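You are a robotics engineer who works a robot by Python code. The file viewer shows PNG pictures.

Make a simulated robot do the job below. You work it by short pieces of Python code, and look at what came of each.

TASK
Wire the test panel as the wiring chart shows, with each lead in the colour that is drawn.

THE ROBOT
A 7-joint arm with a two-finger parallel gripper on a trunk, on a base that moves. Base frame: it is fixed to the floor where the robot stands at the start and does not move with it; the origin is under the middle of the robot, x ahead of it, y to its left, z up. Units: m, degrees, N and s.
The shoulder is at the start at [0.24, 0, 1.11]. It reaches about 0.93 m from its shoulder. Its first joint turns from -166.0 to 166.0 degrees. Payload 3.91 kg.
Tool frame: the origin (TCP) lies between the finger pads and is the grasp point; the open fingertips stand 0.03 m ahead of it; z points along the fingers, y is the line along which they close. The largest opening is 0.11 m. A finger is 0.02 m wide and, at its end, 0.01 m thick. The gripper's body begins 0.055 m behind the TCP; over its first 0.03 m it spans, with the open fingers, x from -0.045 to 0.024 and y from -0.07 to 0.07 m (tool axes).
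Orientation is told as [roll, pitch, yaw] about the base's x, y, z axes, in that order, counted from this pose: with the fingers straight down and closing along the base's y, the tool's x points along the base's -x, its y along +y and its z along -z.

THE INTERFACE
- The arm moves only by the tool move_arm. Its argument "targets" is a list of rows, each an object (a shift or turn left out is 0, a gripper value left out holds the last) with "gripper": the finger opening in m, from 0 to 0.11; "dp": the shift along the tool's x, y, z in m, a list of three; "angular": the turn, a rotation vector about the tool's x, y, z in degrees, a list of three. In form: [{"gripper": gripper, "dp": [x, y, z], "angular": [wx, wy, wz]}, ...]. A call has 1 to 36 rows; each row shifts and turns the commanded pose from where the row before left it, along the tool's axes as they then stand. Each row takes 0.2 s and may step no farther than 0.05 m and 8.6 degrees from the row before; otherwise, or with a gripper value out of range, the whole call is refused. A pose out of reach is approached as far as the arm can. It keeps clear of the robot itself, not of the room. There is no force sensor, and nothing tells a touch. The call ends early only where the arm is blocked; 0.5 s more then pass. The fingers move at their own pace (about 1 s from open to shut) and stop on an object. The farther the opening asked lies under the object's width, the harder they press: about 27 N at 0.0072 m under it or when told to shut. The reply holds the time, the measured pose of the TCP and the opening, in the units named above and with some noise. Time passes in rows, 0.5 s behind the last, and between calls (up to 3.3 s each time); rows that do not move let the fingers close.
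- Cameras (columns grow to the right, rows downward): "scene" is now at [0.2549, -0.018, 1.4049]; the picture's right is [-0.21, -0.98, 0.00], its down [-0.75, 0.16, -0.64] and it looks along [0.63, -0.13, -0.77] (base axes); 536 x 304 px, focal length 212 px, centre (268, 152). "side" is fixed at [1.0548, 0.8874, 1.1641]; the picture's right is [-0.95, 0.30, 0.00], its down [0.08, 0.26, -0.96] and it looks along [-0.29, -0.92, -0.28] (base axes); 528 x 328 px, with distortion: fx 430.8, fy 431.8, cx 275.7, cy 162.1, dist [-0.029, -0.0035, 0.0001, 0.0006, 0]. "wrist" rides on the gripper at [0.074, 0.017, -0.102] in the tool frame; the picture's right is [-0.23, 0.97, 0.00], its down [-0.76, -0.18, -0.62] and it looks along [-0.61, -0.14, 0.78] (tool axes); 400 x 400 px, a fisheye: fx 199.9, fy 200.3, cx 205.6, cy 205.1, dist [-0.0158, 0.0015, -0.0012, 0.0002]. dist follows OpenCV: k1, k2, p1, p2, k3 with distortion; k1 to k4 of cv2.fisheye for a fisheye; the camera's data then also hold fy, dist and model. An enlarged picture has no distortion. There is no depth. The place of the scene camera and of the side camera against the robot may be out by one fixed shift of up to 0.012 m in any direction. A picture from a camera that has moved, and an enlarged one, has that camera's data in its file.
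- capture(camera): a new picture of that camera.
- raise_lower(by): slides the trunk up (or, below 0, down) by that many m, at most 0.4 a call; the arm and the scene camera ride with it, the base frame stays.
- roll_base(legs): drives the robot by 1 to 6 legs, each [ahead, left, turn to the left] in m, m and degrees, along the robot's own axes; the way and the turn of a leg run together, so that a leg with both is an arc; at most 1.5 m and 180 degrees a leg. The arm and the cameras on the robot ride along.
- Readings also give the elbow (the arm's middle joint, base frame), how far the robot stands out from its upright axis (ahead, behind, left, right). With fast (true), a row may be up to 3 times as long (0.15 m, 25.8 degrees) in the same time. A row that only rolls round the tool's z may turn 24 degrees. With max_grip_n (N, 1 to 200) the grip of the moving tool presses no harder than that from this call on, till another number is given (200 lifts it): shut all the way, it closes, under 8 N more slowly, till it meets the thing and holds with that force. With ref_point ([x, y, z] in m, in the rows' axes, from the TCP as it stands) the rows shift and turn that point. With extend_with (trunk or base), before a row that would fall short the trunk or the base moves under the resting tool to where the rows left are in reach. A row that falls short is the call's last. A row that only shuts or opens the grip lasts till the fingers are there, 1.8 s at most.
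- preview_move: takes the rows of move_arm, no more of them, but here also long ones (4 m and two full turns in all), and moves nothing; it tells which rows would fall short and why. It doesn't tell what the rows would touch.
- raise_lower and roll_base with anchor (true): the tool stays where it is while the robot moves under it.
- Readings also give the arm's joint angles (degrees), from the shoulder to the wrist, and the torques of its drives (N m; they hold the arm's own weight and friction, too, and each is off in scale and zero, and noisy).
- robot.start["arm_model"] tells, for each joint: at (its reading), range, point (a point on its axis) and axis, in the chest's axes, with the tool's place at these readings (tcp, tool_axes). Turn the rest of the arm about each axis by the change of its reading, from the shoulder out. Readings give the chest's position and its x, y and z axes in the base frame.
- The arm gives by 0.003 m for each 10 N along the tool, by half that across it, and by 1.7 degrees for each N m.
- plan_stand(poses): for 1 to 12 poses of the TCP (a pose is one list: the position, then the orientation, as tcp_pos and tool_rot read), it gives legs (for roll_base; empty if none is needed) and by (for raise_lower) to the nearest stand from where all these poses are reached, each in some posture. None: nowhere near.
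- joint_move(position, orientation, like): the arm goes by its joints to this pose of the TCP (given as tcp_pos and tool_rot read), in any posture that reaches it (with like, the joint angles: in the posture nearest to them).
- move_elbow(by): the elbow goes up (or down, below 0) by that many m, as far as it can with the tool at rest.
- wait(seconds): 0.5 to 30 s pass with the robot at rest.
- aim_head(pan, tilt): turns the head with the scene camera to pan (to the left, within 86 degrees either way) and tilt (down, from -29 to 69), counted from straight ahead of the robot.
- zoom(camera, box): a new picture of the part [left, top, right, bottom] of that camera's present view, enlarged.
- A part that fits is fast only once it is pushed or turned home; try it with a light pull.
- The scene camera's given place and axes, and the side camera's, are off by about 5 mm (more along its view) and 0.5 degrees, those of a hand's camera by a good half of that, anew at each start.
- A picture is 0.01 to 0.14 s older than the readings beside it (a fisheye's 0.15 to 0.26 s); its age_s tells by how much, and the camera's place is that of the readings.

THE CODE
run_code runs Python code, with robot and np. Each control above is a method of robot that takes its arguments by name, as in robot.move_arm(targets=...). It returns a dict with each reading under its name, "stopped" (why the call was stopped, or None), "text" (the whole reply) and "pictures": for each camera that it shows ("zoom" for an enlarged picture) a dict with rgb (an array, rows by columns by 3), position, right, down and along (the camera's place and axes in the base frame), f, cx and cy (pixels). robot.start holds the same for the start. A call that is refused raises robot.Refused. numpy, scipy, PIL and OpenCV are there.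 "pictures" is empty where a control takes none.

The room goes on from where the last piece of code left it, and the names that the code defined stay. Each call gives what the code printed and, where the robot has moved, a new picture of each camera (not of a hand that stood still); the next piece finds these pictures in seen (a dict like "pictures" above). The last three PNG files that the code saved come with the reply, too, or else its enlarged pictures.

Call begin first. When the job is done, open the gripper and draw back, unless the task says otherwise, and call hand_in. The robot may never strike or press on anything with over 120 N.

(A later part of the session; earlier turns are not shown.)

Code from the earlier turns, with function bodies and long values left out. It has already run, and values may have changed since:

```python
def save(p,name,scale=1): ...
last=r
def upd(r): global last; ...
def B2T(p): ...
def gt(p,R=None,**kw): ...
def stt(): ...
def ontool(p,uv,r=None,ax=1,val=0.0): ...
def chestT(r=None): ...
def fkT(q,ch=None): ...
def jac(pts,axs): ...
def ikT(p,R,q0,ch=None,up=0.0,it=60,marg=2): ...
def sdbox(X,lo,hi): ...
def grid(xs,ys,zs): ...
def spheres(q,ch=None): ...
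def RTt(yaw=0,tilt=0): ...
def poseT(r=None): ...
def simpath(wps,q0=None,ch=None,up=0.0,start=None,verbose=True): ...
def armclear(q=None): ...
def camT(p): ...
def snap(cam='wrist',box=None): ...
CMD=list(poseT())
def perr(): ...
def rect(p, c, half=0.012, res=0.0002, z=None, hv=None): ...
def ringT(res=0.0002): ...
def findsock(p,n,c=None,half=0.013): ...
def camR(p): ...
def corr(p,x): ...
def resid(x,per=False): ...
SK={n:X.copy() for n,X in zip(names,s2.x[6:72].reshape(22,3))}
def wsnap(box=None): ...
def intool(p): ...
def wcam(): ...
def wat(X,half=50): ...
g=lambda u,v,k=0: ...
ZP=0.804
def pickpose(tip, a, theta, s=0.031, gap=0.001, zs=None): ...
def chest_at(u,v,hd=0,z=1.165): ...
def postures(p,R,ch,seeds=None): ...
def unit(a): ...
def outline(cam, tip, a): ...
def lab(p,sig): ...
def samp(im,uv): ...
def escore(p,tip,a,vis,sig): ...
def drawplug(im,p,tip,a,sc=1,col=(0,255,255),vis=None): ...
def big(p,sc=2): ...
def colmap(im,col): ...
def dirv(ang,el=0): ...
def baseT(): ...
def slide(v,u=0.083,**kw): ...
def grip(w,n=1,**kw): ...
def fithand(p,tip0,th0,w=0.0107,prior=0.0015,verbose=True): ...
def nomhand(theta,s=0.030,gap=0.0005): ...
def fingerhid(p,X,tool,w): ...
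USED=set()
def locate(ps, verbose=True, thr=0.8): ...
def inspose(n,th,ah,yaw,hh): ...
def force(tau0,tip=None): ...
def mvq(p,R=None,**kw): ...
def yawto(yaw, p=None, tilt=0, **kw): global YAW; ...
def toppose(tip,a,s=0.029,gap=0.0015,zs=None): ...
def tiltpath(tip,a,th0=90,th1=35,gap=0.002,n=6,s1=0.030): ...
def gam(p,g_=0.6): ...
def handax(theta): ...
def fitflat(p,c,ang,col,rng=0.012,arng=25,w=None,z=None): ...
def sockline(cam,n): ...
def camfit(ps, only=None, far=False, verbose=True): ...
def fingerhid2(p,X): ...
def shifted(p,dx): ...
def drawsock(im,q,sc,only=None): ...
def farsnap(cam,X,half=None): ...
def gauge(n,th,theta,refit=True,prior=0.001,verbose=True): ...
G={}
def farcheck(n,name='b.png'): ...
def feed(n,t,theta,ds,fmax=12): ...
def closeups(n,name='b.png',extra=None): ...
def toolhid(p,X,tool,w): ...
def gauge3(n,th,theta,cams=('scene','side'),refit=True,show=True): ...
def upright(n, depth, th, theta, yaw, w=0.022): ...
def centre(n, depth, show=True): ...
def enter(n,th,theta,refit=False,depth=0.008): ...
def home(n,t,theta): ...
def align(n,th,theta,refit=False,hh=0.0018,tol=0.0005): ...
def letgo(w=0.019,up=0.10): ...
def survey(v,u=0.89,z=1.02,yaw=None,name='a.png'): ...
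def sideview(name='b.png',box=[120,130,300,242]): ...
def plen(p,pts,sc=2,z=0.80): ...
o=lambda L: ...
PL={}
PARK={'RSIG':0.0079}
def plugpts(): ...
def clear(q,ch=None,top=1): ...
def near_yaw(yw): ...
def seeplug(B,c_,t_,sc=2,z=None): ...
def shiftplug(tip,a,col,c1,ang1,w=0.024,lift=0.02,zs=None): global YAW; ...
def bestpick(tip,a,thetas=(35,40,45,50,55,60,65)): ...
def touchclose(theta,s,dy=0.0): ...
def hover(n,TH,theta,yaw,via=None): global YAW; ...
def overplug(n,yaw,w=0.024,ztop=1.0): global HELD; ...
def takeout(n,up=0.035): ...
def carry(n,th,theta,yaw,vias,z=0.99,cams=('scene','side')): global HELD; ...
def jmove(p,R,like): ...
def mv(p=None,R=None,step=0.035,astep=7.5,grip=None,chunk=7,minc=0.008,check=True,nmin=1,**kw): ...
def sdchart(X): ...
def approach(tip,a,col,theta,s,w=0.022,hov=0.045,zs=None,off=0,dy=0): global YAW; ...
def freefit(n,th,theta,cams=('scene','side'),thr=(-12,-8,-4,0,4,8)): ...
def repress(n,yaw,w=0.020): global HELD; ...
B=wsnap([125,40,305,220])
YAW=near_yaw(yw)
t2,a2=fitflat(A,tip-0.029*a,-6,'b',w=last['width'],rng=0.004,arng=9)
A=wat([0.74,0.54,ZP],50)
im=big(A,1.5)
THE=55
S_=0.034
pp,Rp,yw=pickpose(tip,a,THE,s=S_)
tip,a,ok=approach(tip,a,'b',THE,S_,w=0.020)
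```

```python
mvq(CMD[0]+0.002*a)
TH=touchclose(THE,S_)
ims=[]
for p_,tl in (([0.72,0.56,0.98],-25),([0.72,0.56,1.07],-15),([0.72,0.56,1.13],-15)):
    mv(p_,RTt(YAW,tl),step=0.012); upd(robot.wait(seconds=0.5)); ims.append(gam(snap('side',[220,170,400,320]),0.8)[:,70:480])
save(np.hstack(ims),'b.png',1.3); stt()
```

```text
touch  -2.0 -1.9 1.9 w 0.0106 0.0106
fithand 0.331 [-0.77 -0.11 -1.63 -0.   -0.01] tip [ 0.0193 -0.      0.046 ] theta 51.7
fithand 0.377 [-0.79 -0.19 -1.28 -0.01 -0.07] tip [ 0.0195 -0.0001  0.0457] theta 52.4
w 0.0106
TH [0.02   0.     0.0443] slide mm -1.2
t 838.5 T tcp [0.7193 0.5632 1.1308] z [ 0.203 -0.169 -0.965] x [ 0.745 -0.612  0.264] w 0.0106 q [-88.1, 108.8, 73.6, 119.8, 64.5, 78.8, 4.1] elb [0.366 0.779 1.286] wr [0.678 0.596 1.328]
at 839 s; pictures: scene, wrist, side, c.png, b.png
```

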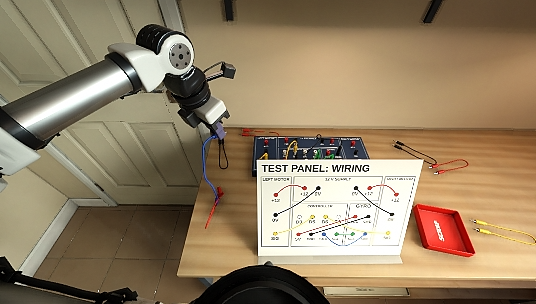

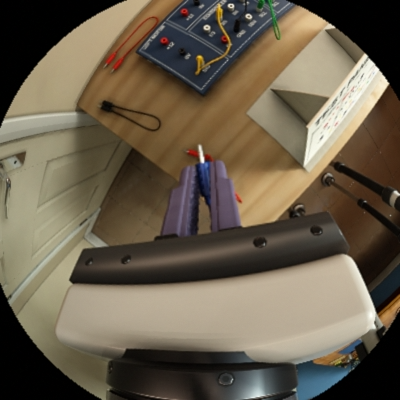

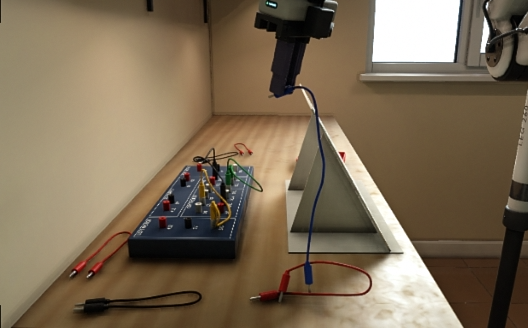

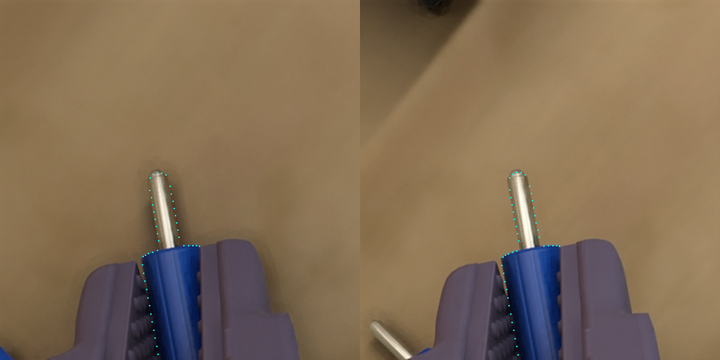

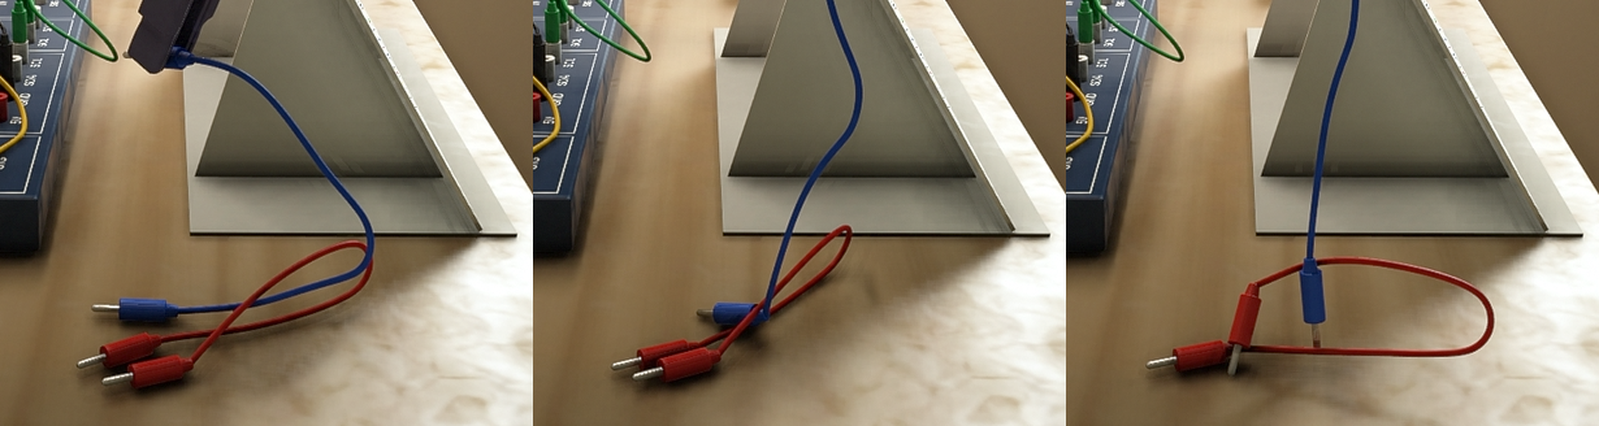

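```python
import inspect
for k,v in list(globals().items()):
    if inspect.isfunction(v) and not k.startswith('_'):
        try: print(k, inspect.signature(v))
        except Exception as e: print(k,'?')
stt()
print(YAW, TH, THE, PARK, USED)
print({k:np.round(v,4) for k,v in SK.items()})
```

```text
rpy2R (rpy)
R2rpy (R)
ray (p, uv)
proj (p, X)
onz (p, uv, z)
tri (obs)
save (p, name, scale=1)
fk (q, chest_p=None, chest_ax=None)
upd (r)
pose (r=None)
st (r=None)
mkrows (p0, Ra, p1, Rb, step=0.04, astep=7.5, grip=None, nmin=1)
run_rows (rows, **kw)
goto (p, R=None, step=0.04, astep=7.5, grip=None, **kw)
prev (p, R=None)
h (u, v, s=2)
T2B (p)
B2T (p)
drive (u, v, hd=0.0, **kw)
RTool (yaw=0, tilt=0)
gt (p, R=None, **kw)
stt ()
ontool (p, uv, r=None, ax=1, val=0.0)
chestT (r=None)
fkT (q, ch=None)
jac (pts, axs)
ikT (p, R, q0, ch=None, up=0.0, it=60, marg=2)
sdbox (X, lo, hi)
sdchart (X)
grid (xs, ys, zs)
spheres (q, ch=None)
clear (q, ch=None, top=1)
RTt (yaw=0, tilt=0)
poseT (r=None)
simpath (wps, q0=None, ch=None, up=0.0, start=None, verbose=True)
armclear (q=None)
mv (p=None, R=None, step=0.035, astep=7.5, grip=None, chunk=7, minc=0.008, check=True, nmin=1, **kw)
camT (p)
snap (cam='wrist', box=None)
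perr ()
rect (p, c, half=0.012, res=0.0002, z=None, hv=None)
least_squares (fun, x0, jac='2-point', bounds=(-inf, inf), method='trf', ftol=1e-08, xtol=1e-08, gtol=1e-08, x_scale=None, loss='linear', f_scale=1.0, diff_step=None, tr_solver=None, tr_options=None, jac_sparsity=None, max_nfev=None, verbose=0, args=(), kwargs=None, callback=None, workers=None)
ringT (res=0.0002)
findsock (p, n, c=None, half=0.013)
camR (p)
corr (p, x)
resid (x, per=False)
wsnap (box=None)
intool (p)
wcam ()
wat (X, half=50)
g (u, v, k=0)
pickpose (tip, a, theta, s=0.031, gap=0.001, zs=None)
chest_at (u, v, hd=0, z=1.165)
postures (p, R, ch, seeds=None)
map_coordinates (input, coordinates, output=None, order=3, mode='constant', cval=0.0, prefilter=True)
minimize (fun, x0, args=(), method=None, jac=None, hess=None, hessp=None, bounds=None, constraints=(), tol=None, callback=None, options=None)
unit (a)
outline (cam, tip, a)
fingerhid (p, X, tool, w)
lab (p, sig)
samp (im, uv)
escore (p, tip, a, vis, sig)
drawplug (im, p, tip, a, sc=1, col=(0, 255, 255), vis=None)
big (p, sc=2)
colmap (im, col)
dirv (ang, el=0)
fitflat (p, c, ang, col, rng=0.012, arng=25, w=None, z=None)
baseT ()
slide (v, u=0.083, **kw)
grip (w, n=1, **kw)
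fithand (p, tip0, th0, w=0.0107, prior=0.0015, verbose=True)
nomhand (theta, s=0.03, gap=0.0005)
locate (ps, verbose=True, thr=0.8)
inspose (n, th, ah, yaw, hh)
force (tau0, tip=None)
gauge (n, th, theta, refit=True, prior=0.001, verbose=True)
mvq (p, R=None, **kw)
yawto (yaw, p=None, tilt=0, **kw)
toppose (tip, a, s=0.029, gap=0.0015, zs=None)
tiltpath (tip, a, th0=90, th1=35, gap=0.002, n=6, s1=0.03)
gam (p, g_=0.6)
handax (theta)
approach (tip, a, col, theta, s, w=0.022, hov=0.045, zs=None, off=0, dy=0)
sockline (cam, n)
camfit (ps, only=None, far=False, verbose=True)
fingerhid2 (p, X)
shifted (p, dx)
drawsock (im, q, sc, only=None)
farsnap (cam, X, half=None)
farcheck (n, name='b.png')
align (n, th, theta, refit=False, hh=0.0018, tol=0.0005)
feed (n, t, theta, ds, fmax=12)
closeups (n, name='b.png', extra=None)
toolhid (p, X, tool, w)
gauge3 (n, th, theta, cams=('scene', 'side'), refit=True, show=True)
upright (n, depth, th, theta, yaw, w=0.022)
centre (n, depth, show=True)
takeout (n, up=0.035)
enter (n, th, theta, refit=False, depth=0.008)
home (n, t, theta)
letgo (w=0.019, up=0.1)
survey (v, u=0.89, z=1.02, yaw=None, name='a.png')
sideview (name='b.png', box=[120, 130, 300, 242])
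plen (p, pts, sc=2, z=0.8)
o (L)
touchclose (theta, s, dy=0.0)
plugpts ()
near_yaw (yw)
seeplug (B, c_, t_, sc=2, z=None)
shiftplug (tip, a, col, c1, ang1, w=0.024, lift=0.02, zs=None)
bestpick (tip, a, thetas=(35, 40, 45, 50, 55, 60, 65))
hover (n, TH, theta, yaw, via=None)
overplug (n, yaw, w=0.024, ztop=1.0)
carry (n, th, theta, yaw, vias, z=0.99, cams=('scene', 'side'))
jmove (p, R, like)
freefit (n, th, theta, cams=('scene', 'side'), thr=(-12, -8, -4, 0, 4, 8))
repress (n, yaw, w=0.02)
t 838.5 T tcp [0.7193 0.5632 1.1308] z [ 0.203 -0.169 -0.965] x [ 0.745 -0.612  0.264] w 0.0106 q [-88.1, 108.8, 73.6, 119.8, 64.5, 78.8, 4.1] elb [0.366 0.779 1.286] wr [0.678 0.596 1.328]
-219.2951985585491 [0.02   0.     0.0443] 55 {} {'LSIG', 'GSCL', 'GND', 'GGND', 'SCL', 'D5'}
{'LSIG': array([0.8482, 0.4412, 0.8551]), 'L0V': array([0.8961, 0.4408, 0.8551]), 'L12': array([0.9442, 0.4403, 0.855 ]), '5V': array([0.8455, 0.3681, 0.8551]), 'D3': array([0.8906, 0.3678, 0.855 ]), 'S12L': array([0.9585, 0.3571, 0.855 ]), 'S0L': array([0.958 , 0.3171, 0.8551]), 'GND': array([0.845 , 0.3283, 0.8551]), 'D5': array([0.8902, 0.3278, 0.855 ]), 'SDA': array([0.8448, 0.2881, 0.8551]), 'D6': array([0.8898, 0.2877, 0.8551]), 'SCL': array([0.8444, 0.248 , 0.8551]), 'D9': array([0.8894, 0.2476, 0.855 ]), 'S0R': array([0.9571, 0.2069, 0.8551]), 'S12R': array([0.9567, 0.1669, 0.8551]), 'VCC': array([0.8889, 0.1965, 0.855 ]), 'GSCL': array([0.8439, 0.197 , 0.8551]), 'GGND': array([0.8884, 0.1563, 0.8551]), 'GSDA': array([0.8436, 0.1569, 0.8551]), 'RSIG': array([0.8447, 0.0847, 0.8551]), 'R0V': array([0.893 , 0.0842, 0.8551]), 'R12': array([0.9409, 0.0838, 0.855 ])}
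at 839 s; pictures: none, as the robot has not moved
```

```python
p=snap('side'); save(p,'a.png',2)
p=snap('scene'); save(p,'b.png',2)
p=wsnap(); save(p,'c.png',2)
```

```text
at 841 s; pictures: a.png, b.png, c.png
```

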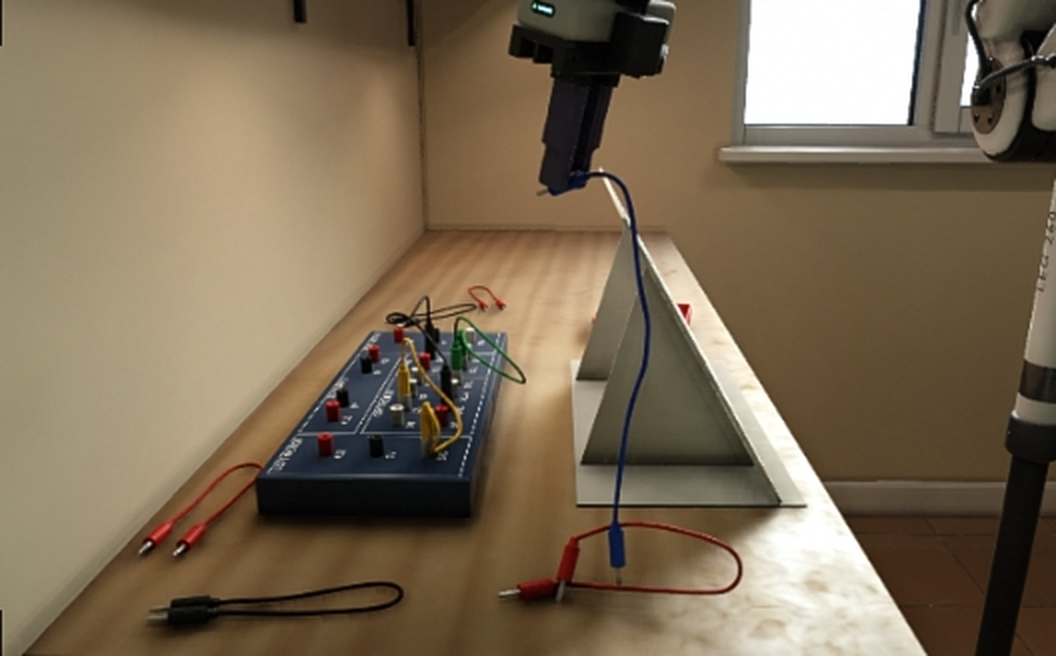

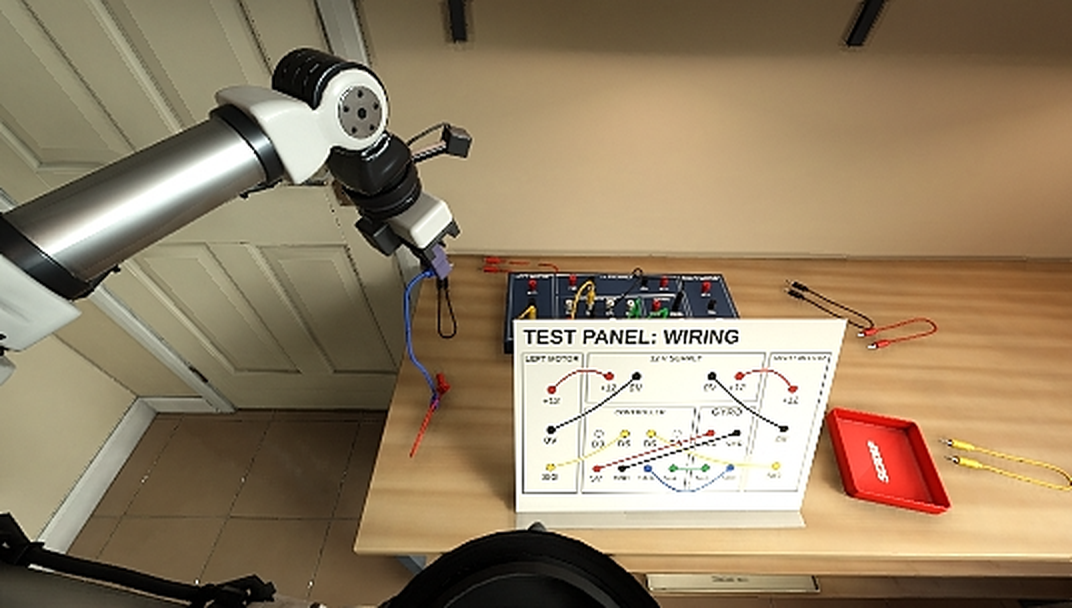

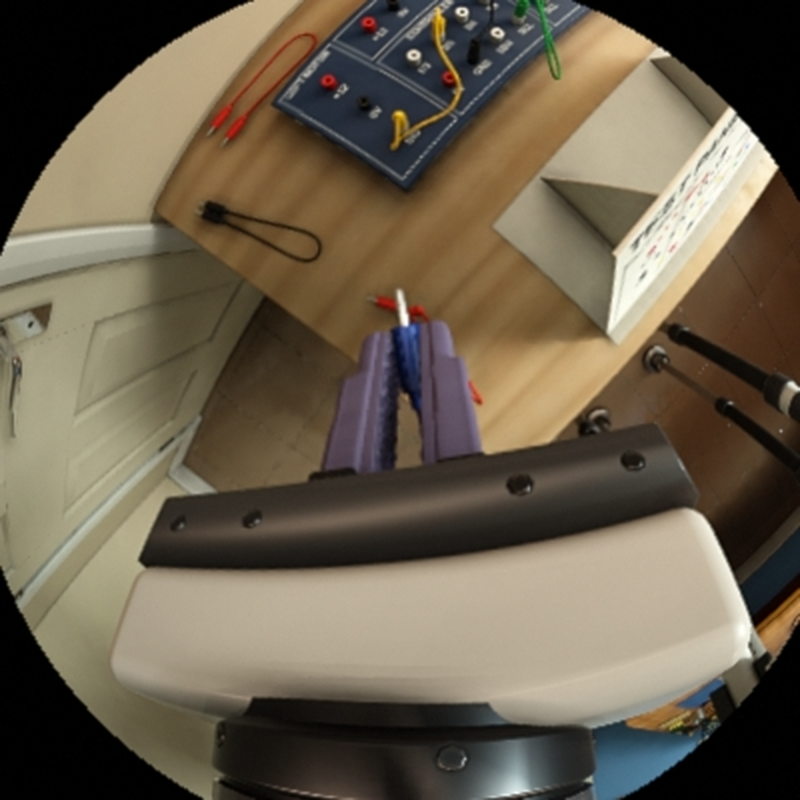

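```python
sideview('a.png',[240,240,390,320])
save(gam(snap('scene',[180,160,260,240]),0.8),'b.png',1.5)
```

```text
at 841 s; pictures: a.png, b.png
```

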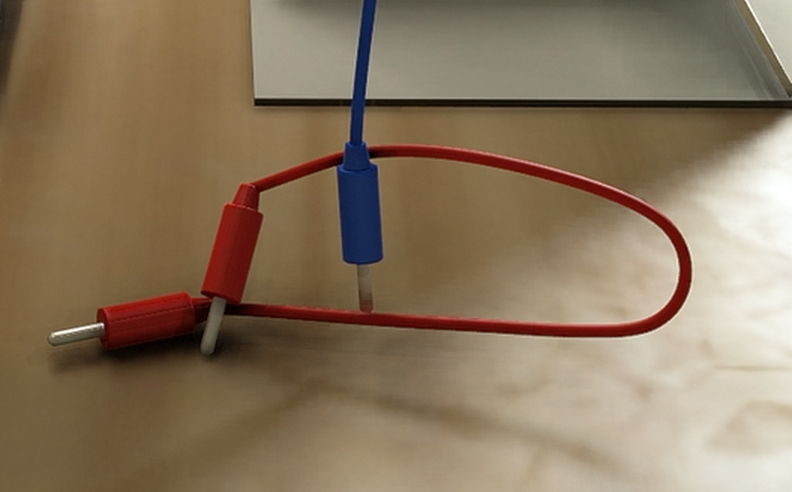

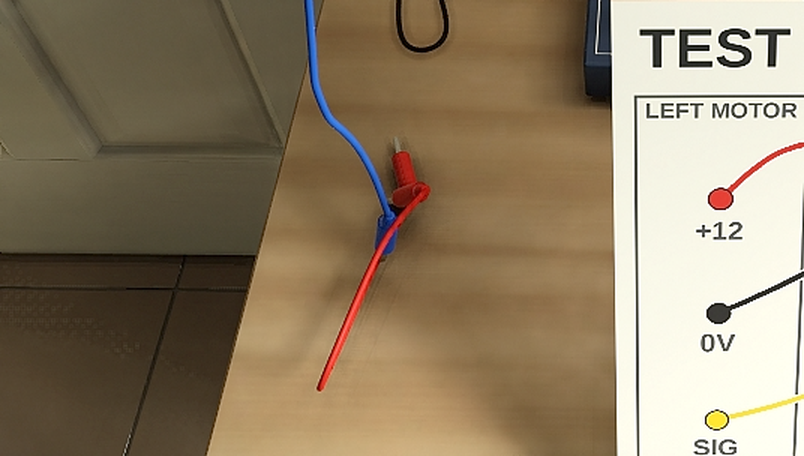

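```python
mv([0.725,0.55,1.15],RTt(YAW,-10),step=0.012); upd(robot.wait(seconds=0.5)); A=gam(snap('side',[240,200,390,320]),0.8)
mv([0.73,0.545,1.175],RTt(YAW,-5),step=0.012); upd(robot.wait(seconds=1)); B=gam(snap('side',[240,200,390,320]),0.8)
save(np.hstack([A,B]),'a.png',1); save(gam(snap('scene',[180,130,280,240]),0.8),'b.png',1.5); stt()
```

```text
t 844.2 T tcp [0.7303 0.5462 1.1774] z [ 0.069 -0.056 -0.996] x [ 0.771 -0.631  0.089] w 0.0106 q [-77.6, 110.8, 69.5, 111.1, 62.9, 95.1, -0.6] elb [0.426 0.757 1.301] wr [0.716 0.558 1.381]
at 844 s; pictures: scene, wrist, side, a.png, b.png
```

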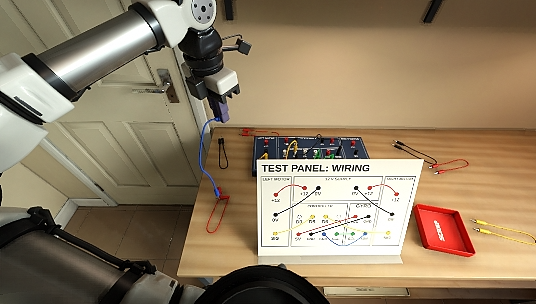

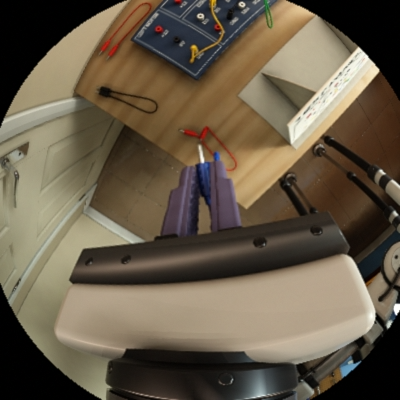

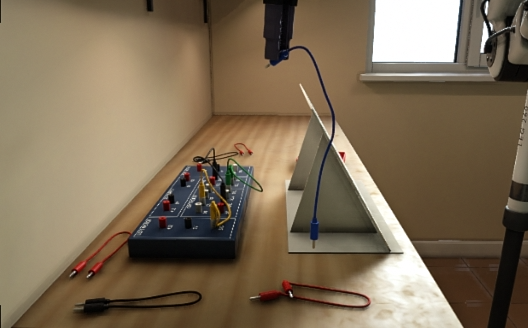

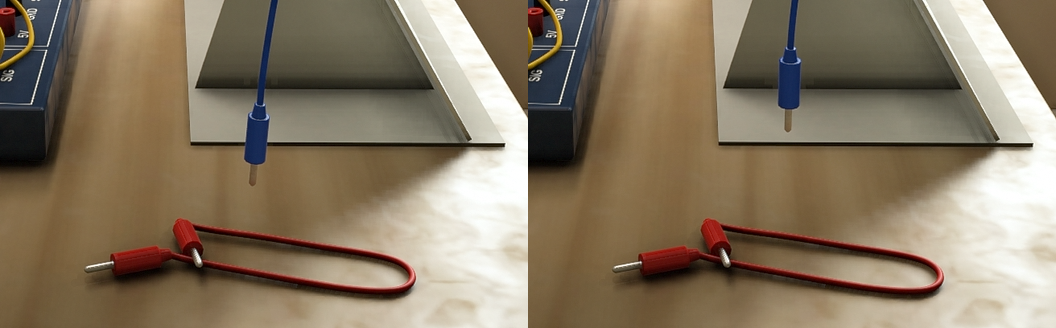

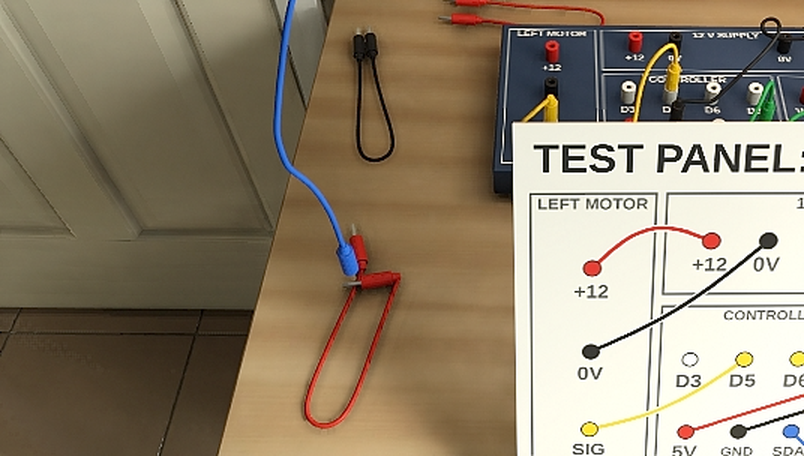

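```python
yawto(-90,[0.70,0.60,1.17],tilt=10); mv([0.80,0.62,1.13],RTt(-90,50)); upd(robot.wait(seconds=1)); stt()
save(gam(snap('scene',[150,80,320,240]),0.8),'b.png',1.5)
```

```text
t 852.5 T tcp [0.8007 0.623  1.1292] z [-0.006 -0.765 -0.644] x [ 0.003  0.644 -0.765] w 0.0106 q [-74.6, 90.8, 75.7, 80.3, 41.6, 95.0, -104.4] elb [0.452 0.781 1.174] wr [0.803 0.779 1.261]
at 853 s; pictures: scene, wrist, side, b.png
```

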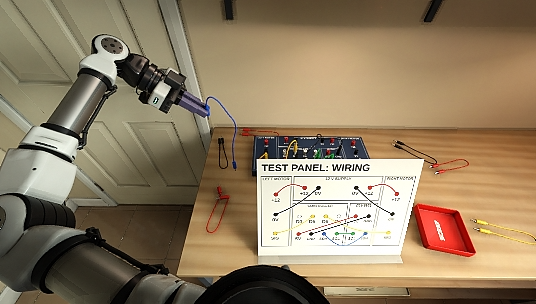

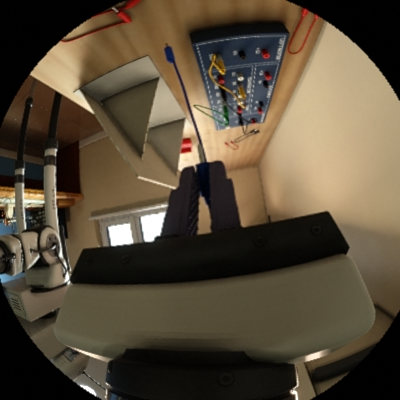

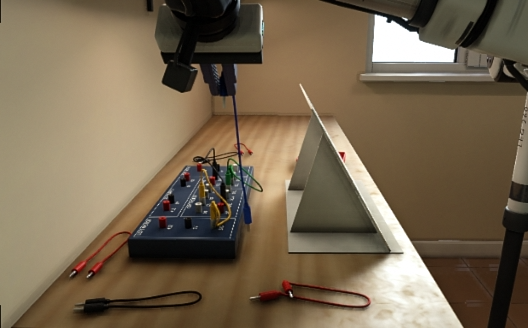

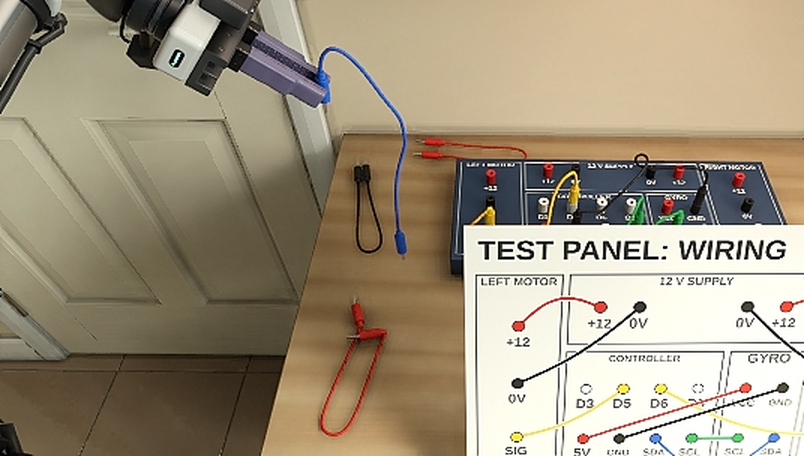

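```python
mv([0.85,0.625,1.07],RTt(-90,52),step=0.02); mv([0.87,0.60,1.0],RTt(-90,54),step=0.02)
pi,Ri=inspose('L0V',TH,handax(THE),-90,0.012)
mv(pi+[0,0.02,0.03],Ri,step=0.025); mv(pi,Ri,step=0.015); stt(); print(clear(last['joint angles'],top=2))
e,t,a,im=gauge3('L0V',TH,THE,refit=False)
print('3-view tip in hand',G['Rt'].T@(G['tipw']-G['Pt']),'theta %.1f'%np.degrees(np.arcsin((G['Rt'].T@G['axw'])[0])))
sideview('c.png',[60,150,300,320])
```

```text
t 859.8 T tcp [0.8982 0.4668 0.9096] z [ 0.    -0.822 -0.569] x [ 0.001  0.569 -0.822] w 0.0106 q [-55.8, 72.0, 86.9, 72.3, 53.3, 74.9, -97.4] elb [0.542 0.706 1.052] wr [0.898 0.635 1.026]
[(0.063, 'plugs', 'body'), (0.086, 'table', 'cam')]
tip-socket mm [ 1.7  2.9 10.5] axis [ 0.    -0.006 -1.   ] camfix [ 0.1  2.8 -2. ] 0.42
  3-view [ 1.5  2.1 10.1] axis [ 0.     0.022 -1.   ] bias [-0.2 -0.8 -0.4  0.8] [('scene', 35), ('side', 32)]
3-view tip in hand [ 0.0199 -0.0002  0.0452] theta 56.6
at 860 s; pictures: scene, wrist, side, b.png, c.png
```

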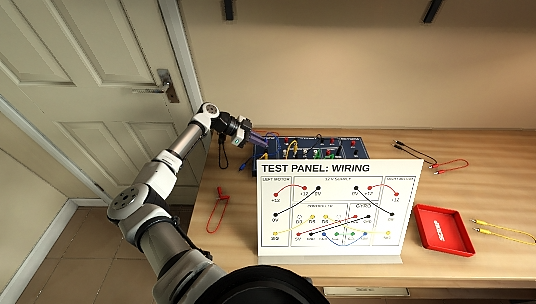

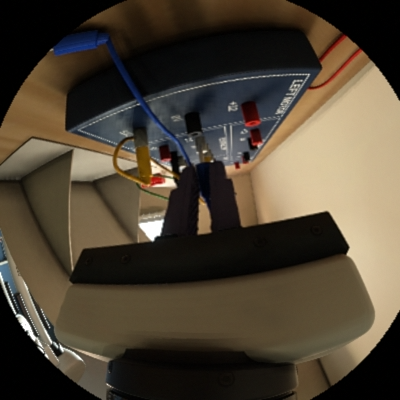

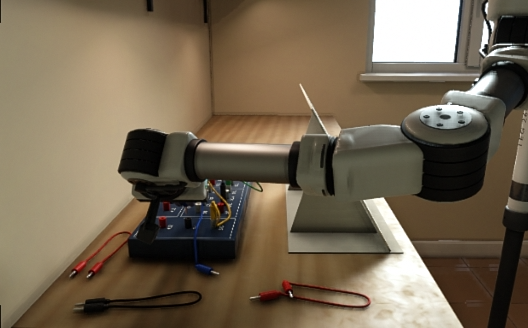

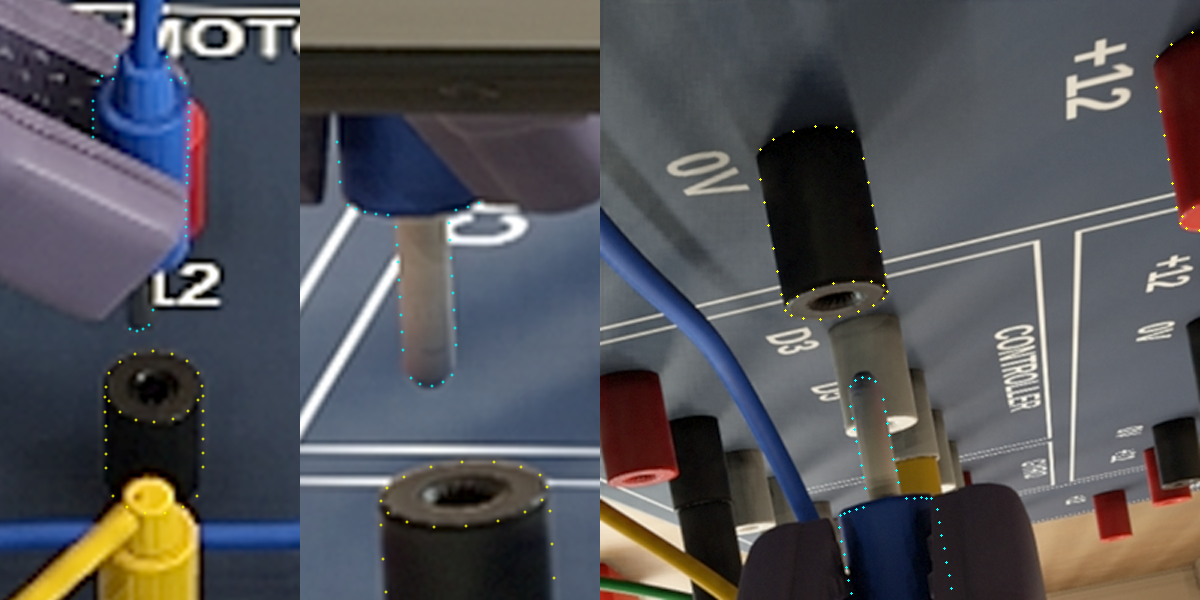

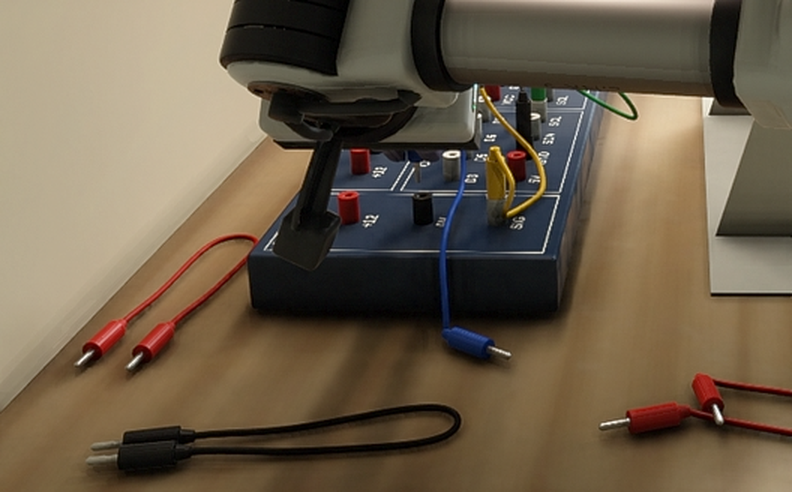

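```python
TH=np.array([0.020,0,0.0448]); t,e=enter('L0V',TH,THE); PARK['L0V']=-e[2]; print(PARK)
letgo(0.022,0.10)
mv([0.87,0.55,1.02],RTt(-90,10)); upd(robot.wait(seconds=0.5))
B=wat(np.array([0.86,0.50,0.82]),80); save(gam(big(B,2),0.8),'b.png'); sideview('c.png',[60,150,300,320])
```

```text
tip-socket mm [ 1.6  2.5 10.4] axis [ 0.    -0.006 -1.   ] camfix [ 0.1  2.8 -1.9] 0.42
tip-socket mm [-1.1 -0.   2.1] axis [ 0.001 -0.006 -1.   ] camfix [-0.8  1.  -1.7] 0.43
tip-socket mm [0.5 0.1 1.9] axis [ 0.001 -0.007 -1.   ] camfix [-0.1  1.6 -2.6] 0.43
enter  1:[-0.  0.  1.] 3:[-2.  3.  2.] 5:[-1.  3.  3.]
tip-socket mm [ 0.1  1.1 -3.8] axis [ 0.002 -0.005 -1.   ] camfix [-0.1  2.2 -1.3] 0.41
tip-socket mm [ 0.2  1.3 -7.7] axis [-0.004 -0.006 -1.   ] camfix [-0.6  0.6 -2.3] 0.44
{'L0V': np.float64(0.007670011007739119)}
0.0218
at 873 s; pictures: scene, wrist, side, a.png, b.png, c.png
```

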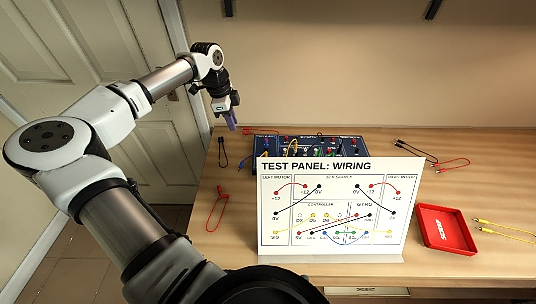

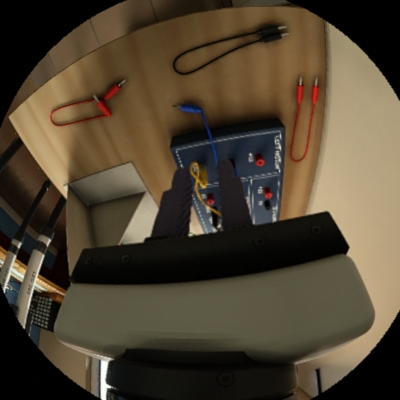

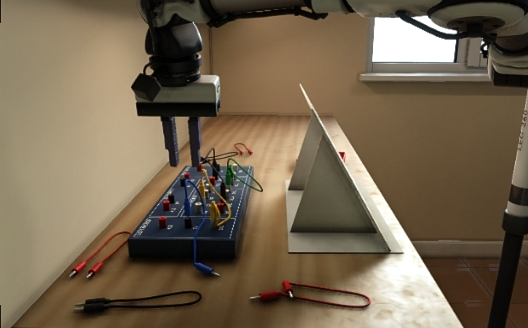

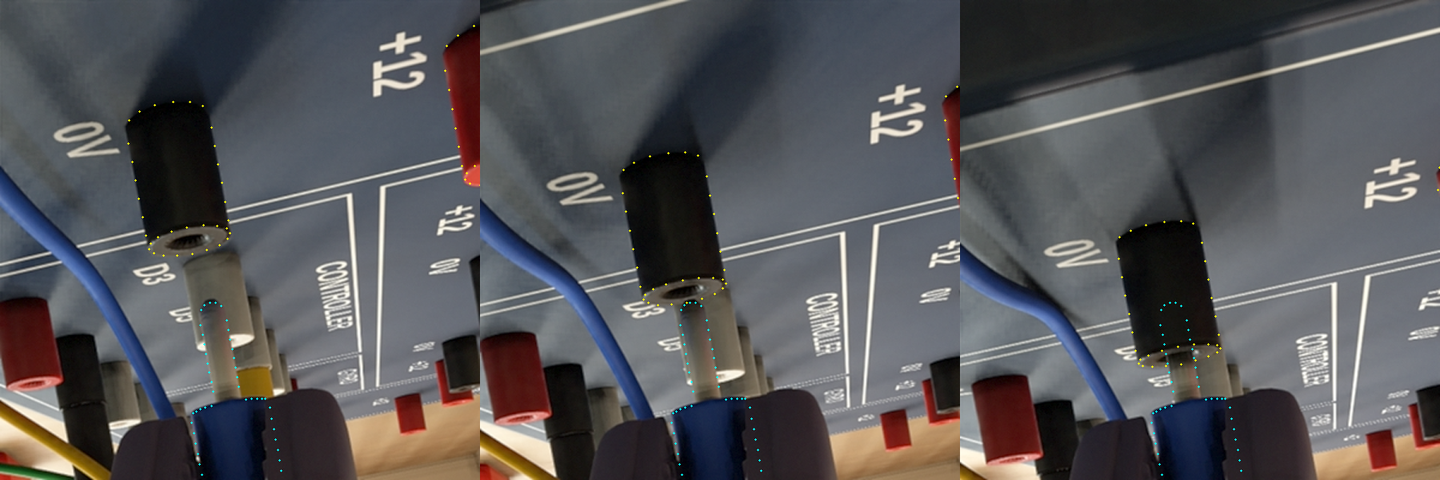

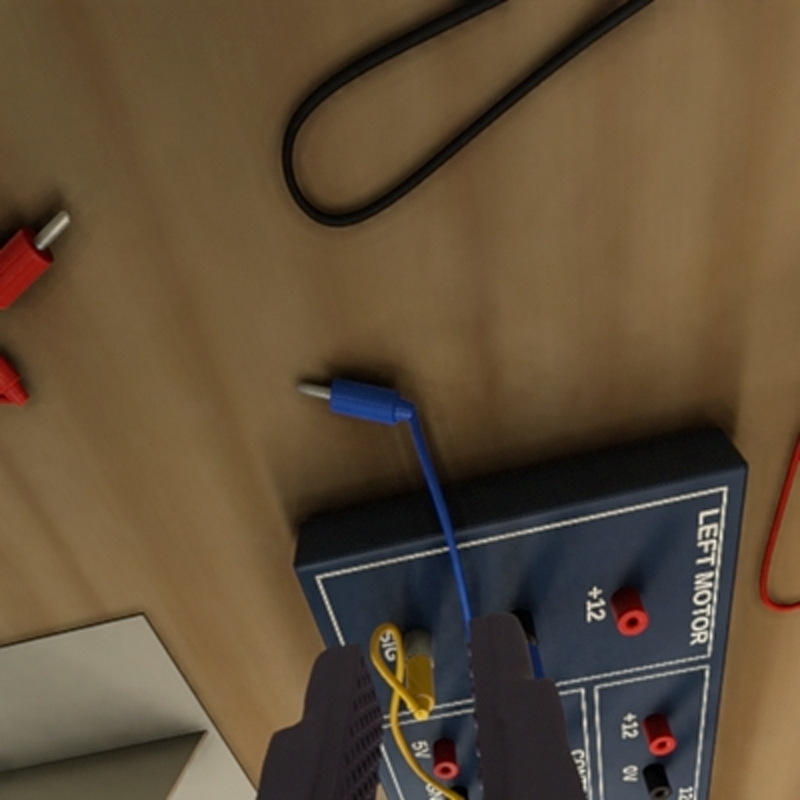

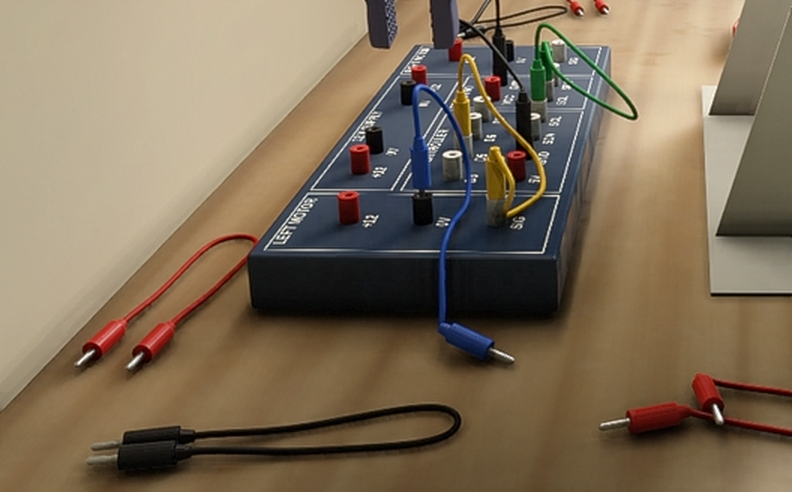

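```python
tip,a=seeplug(B,(364,400),(298,387))
S_=snap('side',[170,240,250,300]); save(gam(S_,0.8),'c.png',1.5)
for off in (0,-15,-30):
    an=np.degrees(np.arctan2(a[1],a[0]))+off; print('off',off); bestpick(tip,dirv(an),(55,65,70))
```

```text
plug at [0.8497 0.5357 0.804 ] heading 156
off 0
55 -24 (0.005, 'plugs', 'body') err 0.025 lim 0 [ -17.   96.  147.   47.   46.   93. -166.]
65 -24 (0.011, 'plugs', 'body') err 0.032 lim 0 [ -23.  104.  147.   62.   43.   79. -167.]
70 -24 (0.019, 'plugs', 'body') err 0.037 lim 0 [ -26.  107.  147.   67.   42.   72. -166.]
off -15
55 -39 (-0.009, 'plugs', 'body') err 0.000 lim 0 [ -18.  103.  147.   65.   54.   84. -167.]
65 -39 (-0.009, 'plugs', 'body') err 0.000 lim 0 [ -23.  109.  147.   75.   52.   71. -168.]
70 -39 (-0.008, 'plugs', 'body') err 0.000 lim 0 [ -25.  111.  147.   79.   51.   65. -168.]
off -30
55 -54 (-0.025, 'plugs', 'neck') err 0.000 lim 0 [ -18.  107.  147.   75.   61.   79. -162.]
65 -54 (-0.005, 'plugs', 'body') err 0.000 lim 0 [ -22.  111.  147.   82.   58.   67. -161.]
70 -54 (0.005, 'plugs', 'body') err 0.000 lim 0 [ -24.  113.  147.   85.   57.   62. -160.]
at 873 s; pictures: c.png
```

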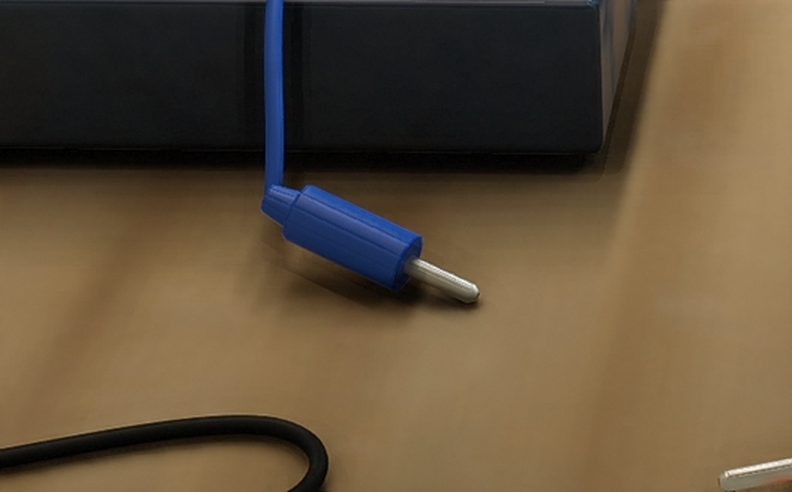

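```python
c=tip-0.029*a
pp,Rp,yw=toppose(c+0.029*dirv(122),dirv(122)); print(pp,yw)
r=simpath([(pp+[0,0,0.1],Rp),(pp,Rp)])
yawto(-58,[pp[0],pp[1],0.97],grip=0.04); mv(pp+[0,0,0.045],Rp); upd(robot.wait(seconds=0.5))
A=wat(c,45); tip,a=fitflat(A,c,156,'b',w=last['width'],z=0.806); save(gam(drawplug(big(A,1.5),A,tip,a,1.5),0.8),'a.png'); stt()
```

```text
[0.8497 0.5357 0.8295] -58.0
  sim [0.85  0.536 0.93 ] (0.072, 'plugs', 'body') err 0.0000 lim 14 [ -56.  104.  106.   95.   77.   73. -158.] elb [0.55 0.71 1.23]
  sim [0.85  0.536 0.83 ] (0.041, 'plugs', 'body') err 0.0000 lim 13 [ -53.   96.  114.   92.   84.   66. -159.] elb [0.57 0.71 1.18]
fitflat edge 0.44 tip [0.8255 0.5495 0.806 ] ang 155.5
t 876.3 T tcp [0.8517 0.5358 0.8751] z [ 0.001 -0.005 -1.   ] x [-0.524  0.852 -0.005] w 0.0396 q [-53.7, 99.4, 111.3, 93.7, 81.1, 68.1, -158.3] elb [0.561 0.71  1.209] wr [0.851 0.537 1.079]
at 876 s; pictures: scene, wrist, side, a.png
```

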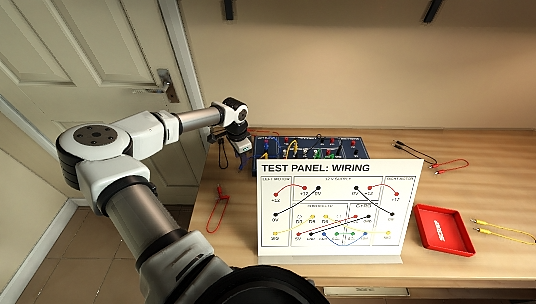

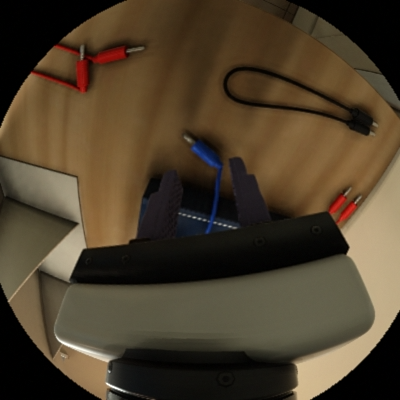

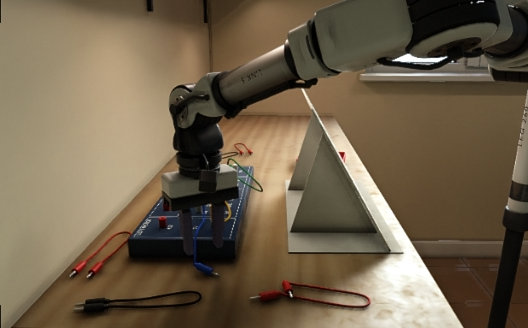

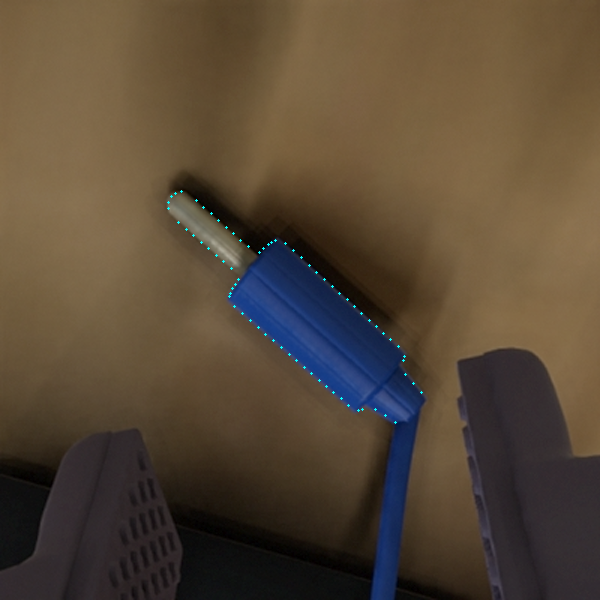

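```python
c=tip-0.029*a
pp,Rp,yw=toppose(c+0.029*dirv(122),dirv(122))
mv(pp+[0,0,0.01],Rp,step=0.015); mv(pp,Rp); print(grip(0.0),grip(0.0))
assert 0.009<last['width']<0.0135
mv(pp+[0,0,0.008]); p1,R1,y1=toppose(np.r_[0.862,0.57,ZP]+0.029*dirv(100),dirv(100))
yawto(near_yaw(y1),[p1[0],p1[1],CMD[0][2]],step=0.012); mv(p1,R1,step=0.01); grip(0.03); mv(p1+[0,0,0.05],step=0.015); upd(robot.wait(seconds=0.8))
c=np.r_[0.862,0.57,ZP]; A=wat(c,50); tip,a=fitflat(A,c,105,'b',w=last['width'],rng=0.02,arng=45)
save(gam(drawplug(big(A,1.25),A,tip,a,1.25),0.8),'a.png'); sideview('c.png',[60,150,300,320]); bestpick(tip,a,(50,55,60,65,70))
```

```text
0.0105 0.0105
fitflat edge 0.44 tip [0.8613 0.6013 0.804 ] ang 97.7
50 -82 (-0.021, 'plugs', 'neck') err 0.000 lim 0 [ -21.  107.  147.   82.   82.   73. -149.]
55 -82 (-0.007, 'plugs', 'neck') err 0.000 lim 0 [ -22.  109.  147.   83.   79.   69. -147.]
60 -82 (0.008, 'plugs', 'neck') err 0.000 lim 0 [ -24.  111.  147.   85.   76.   64. -145.]
65 -82 (0.023, 'plugs', 'neck') err 0.000 lim 0 [ -26.  112.  147.   86.   72.   59. -141.]
70 -82 (0.03, 'panel', 'body') err 0.000 lim 0 [ -28.  113.  147.   86.   69.   55. -138.]
at 884 s; pictures: scene, wrist, side, a.png, c.png
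```

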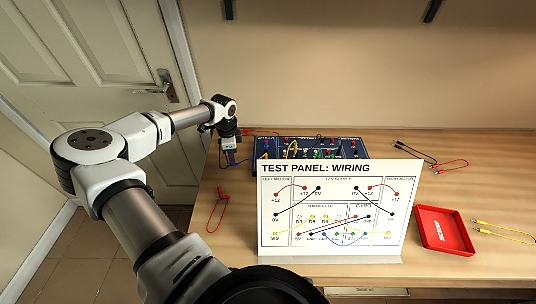

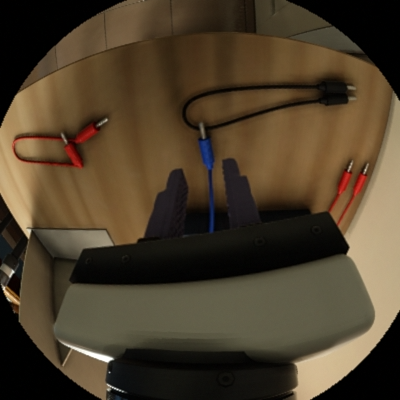

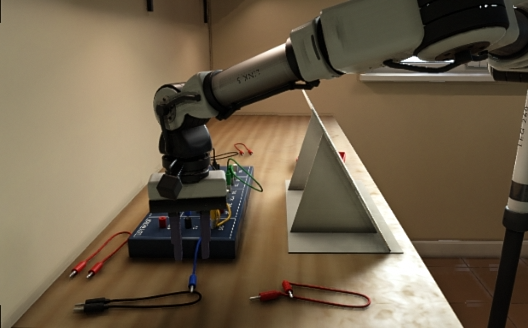

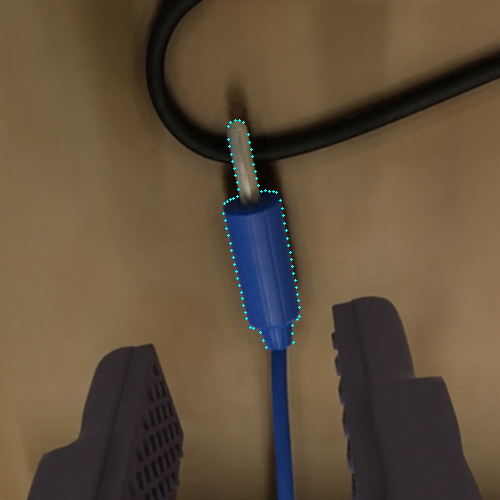

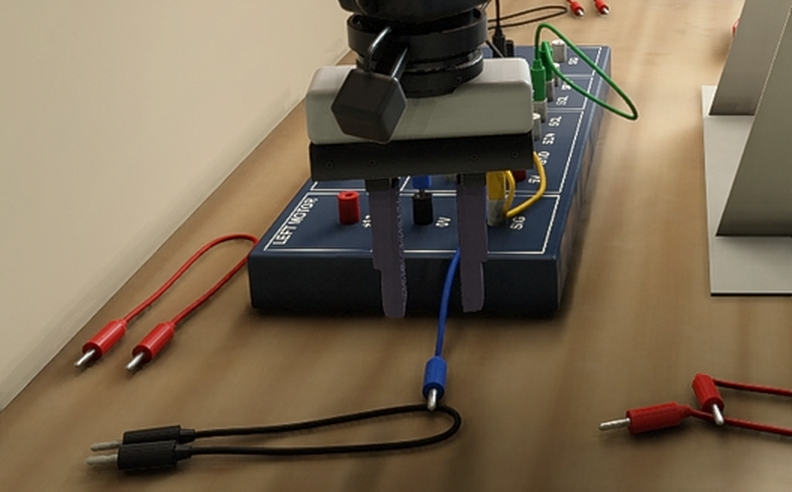

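```python
THE=65; S_=0.035
tip,a,ok=approach(tip,a,'b',THE,S_,0.022); assert ok
TH=touchclose(THE,S_,G['dy']); stt()
```

```text
fitflat edge 0.50 tip [0.8593 0.6024 0.804 ] ang 97.8
fitflat edge 0.52 tip [0.8604 0.6023 0.804 ] ang 97.9
force [-1.6 -1.9  0.9] (array([0.7, 3.4, 0.3]), array([-0.06, -0.28, -0.09]))
fitflat edge 0.50 tip [0.8584 0.6029 0.804 ] ang 97.8
grasp point off mm [-2.9 -3.3  0.6] deg -0.1
touch  -1.8 -1.3 0.6 3.3 w 0.0108 0.0108
fithand 0.438 [-0.36 -0.28 -0.73  0.02  0.06] tip [0.0233 0.0001 0.0406] theta 63.5
fithand 0.428 [-0.53 -0.18 -0.98  0.05  0.03] tip [0.0231 0.0001 0.0406] theta 63.0
w 0.0108
TH [0.0235 0.     0.0396] slide mm -0.6
t 896.1 T tcp [0.8631 0.5656 0.8789] z [-0.057  0.414 -0.909] x [-0.125  0.9    0.418] w 0.0108 q [-34.8, 112.4, 134.0, 88.9, 79.0, 68.8, -141.8] elb [0.617 0.614 1.28 ] wr [0.874 0.48  1.065]
at 896 s; pictures: scene, wrist, side, a.png, c.png
```

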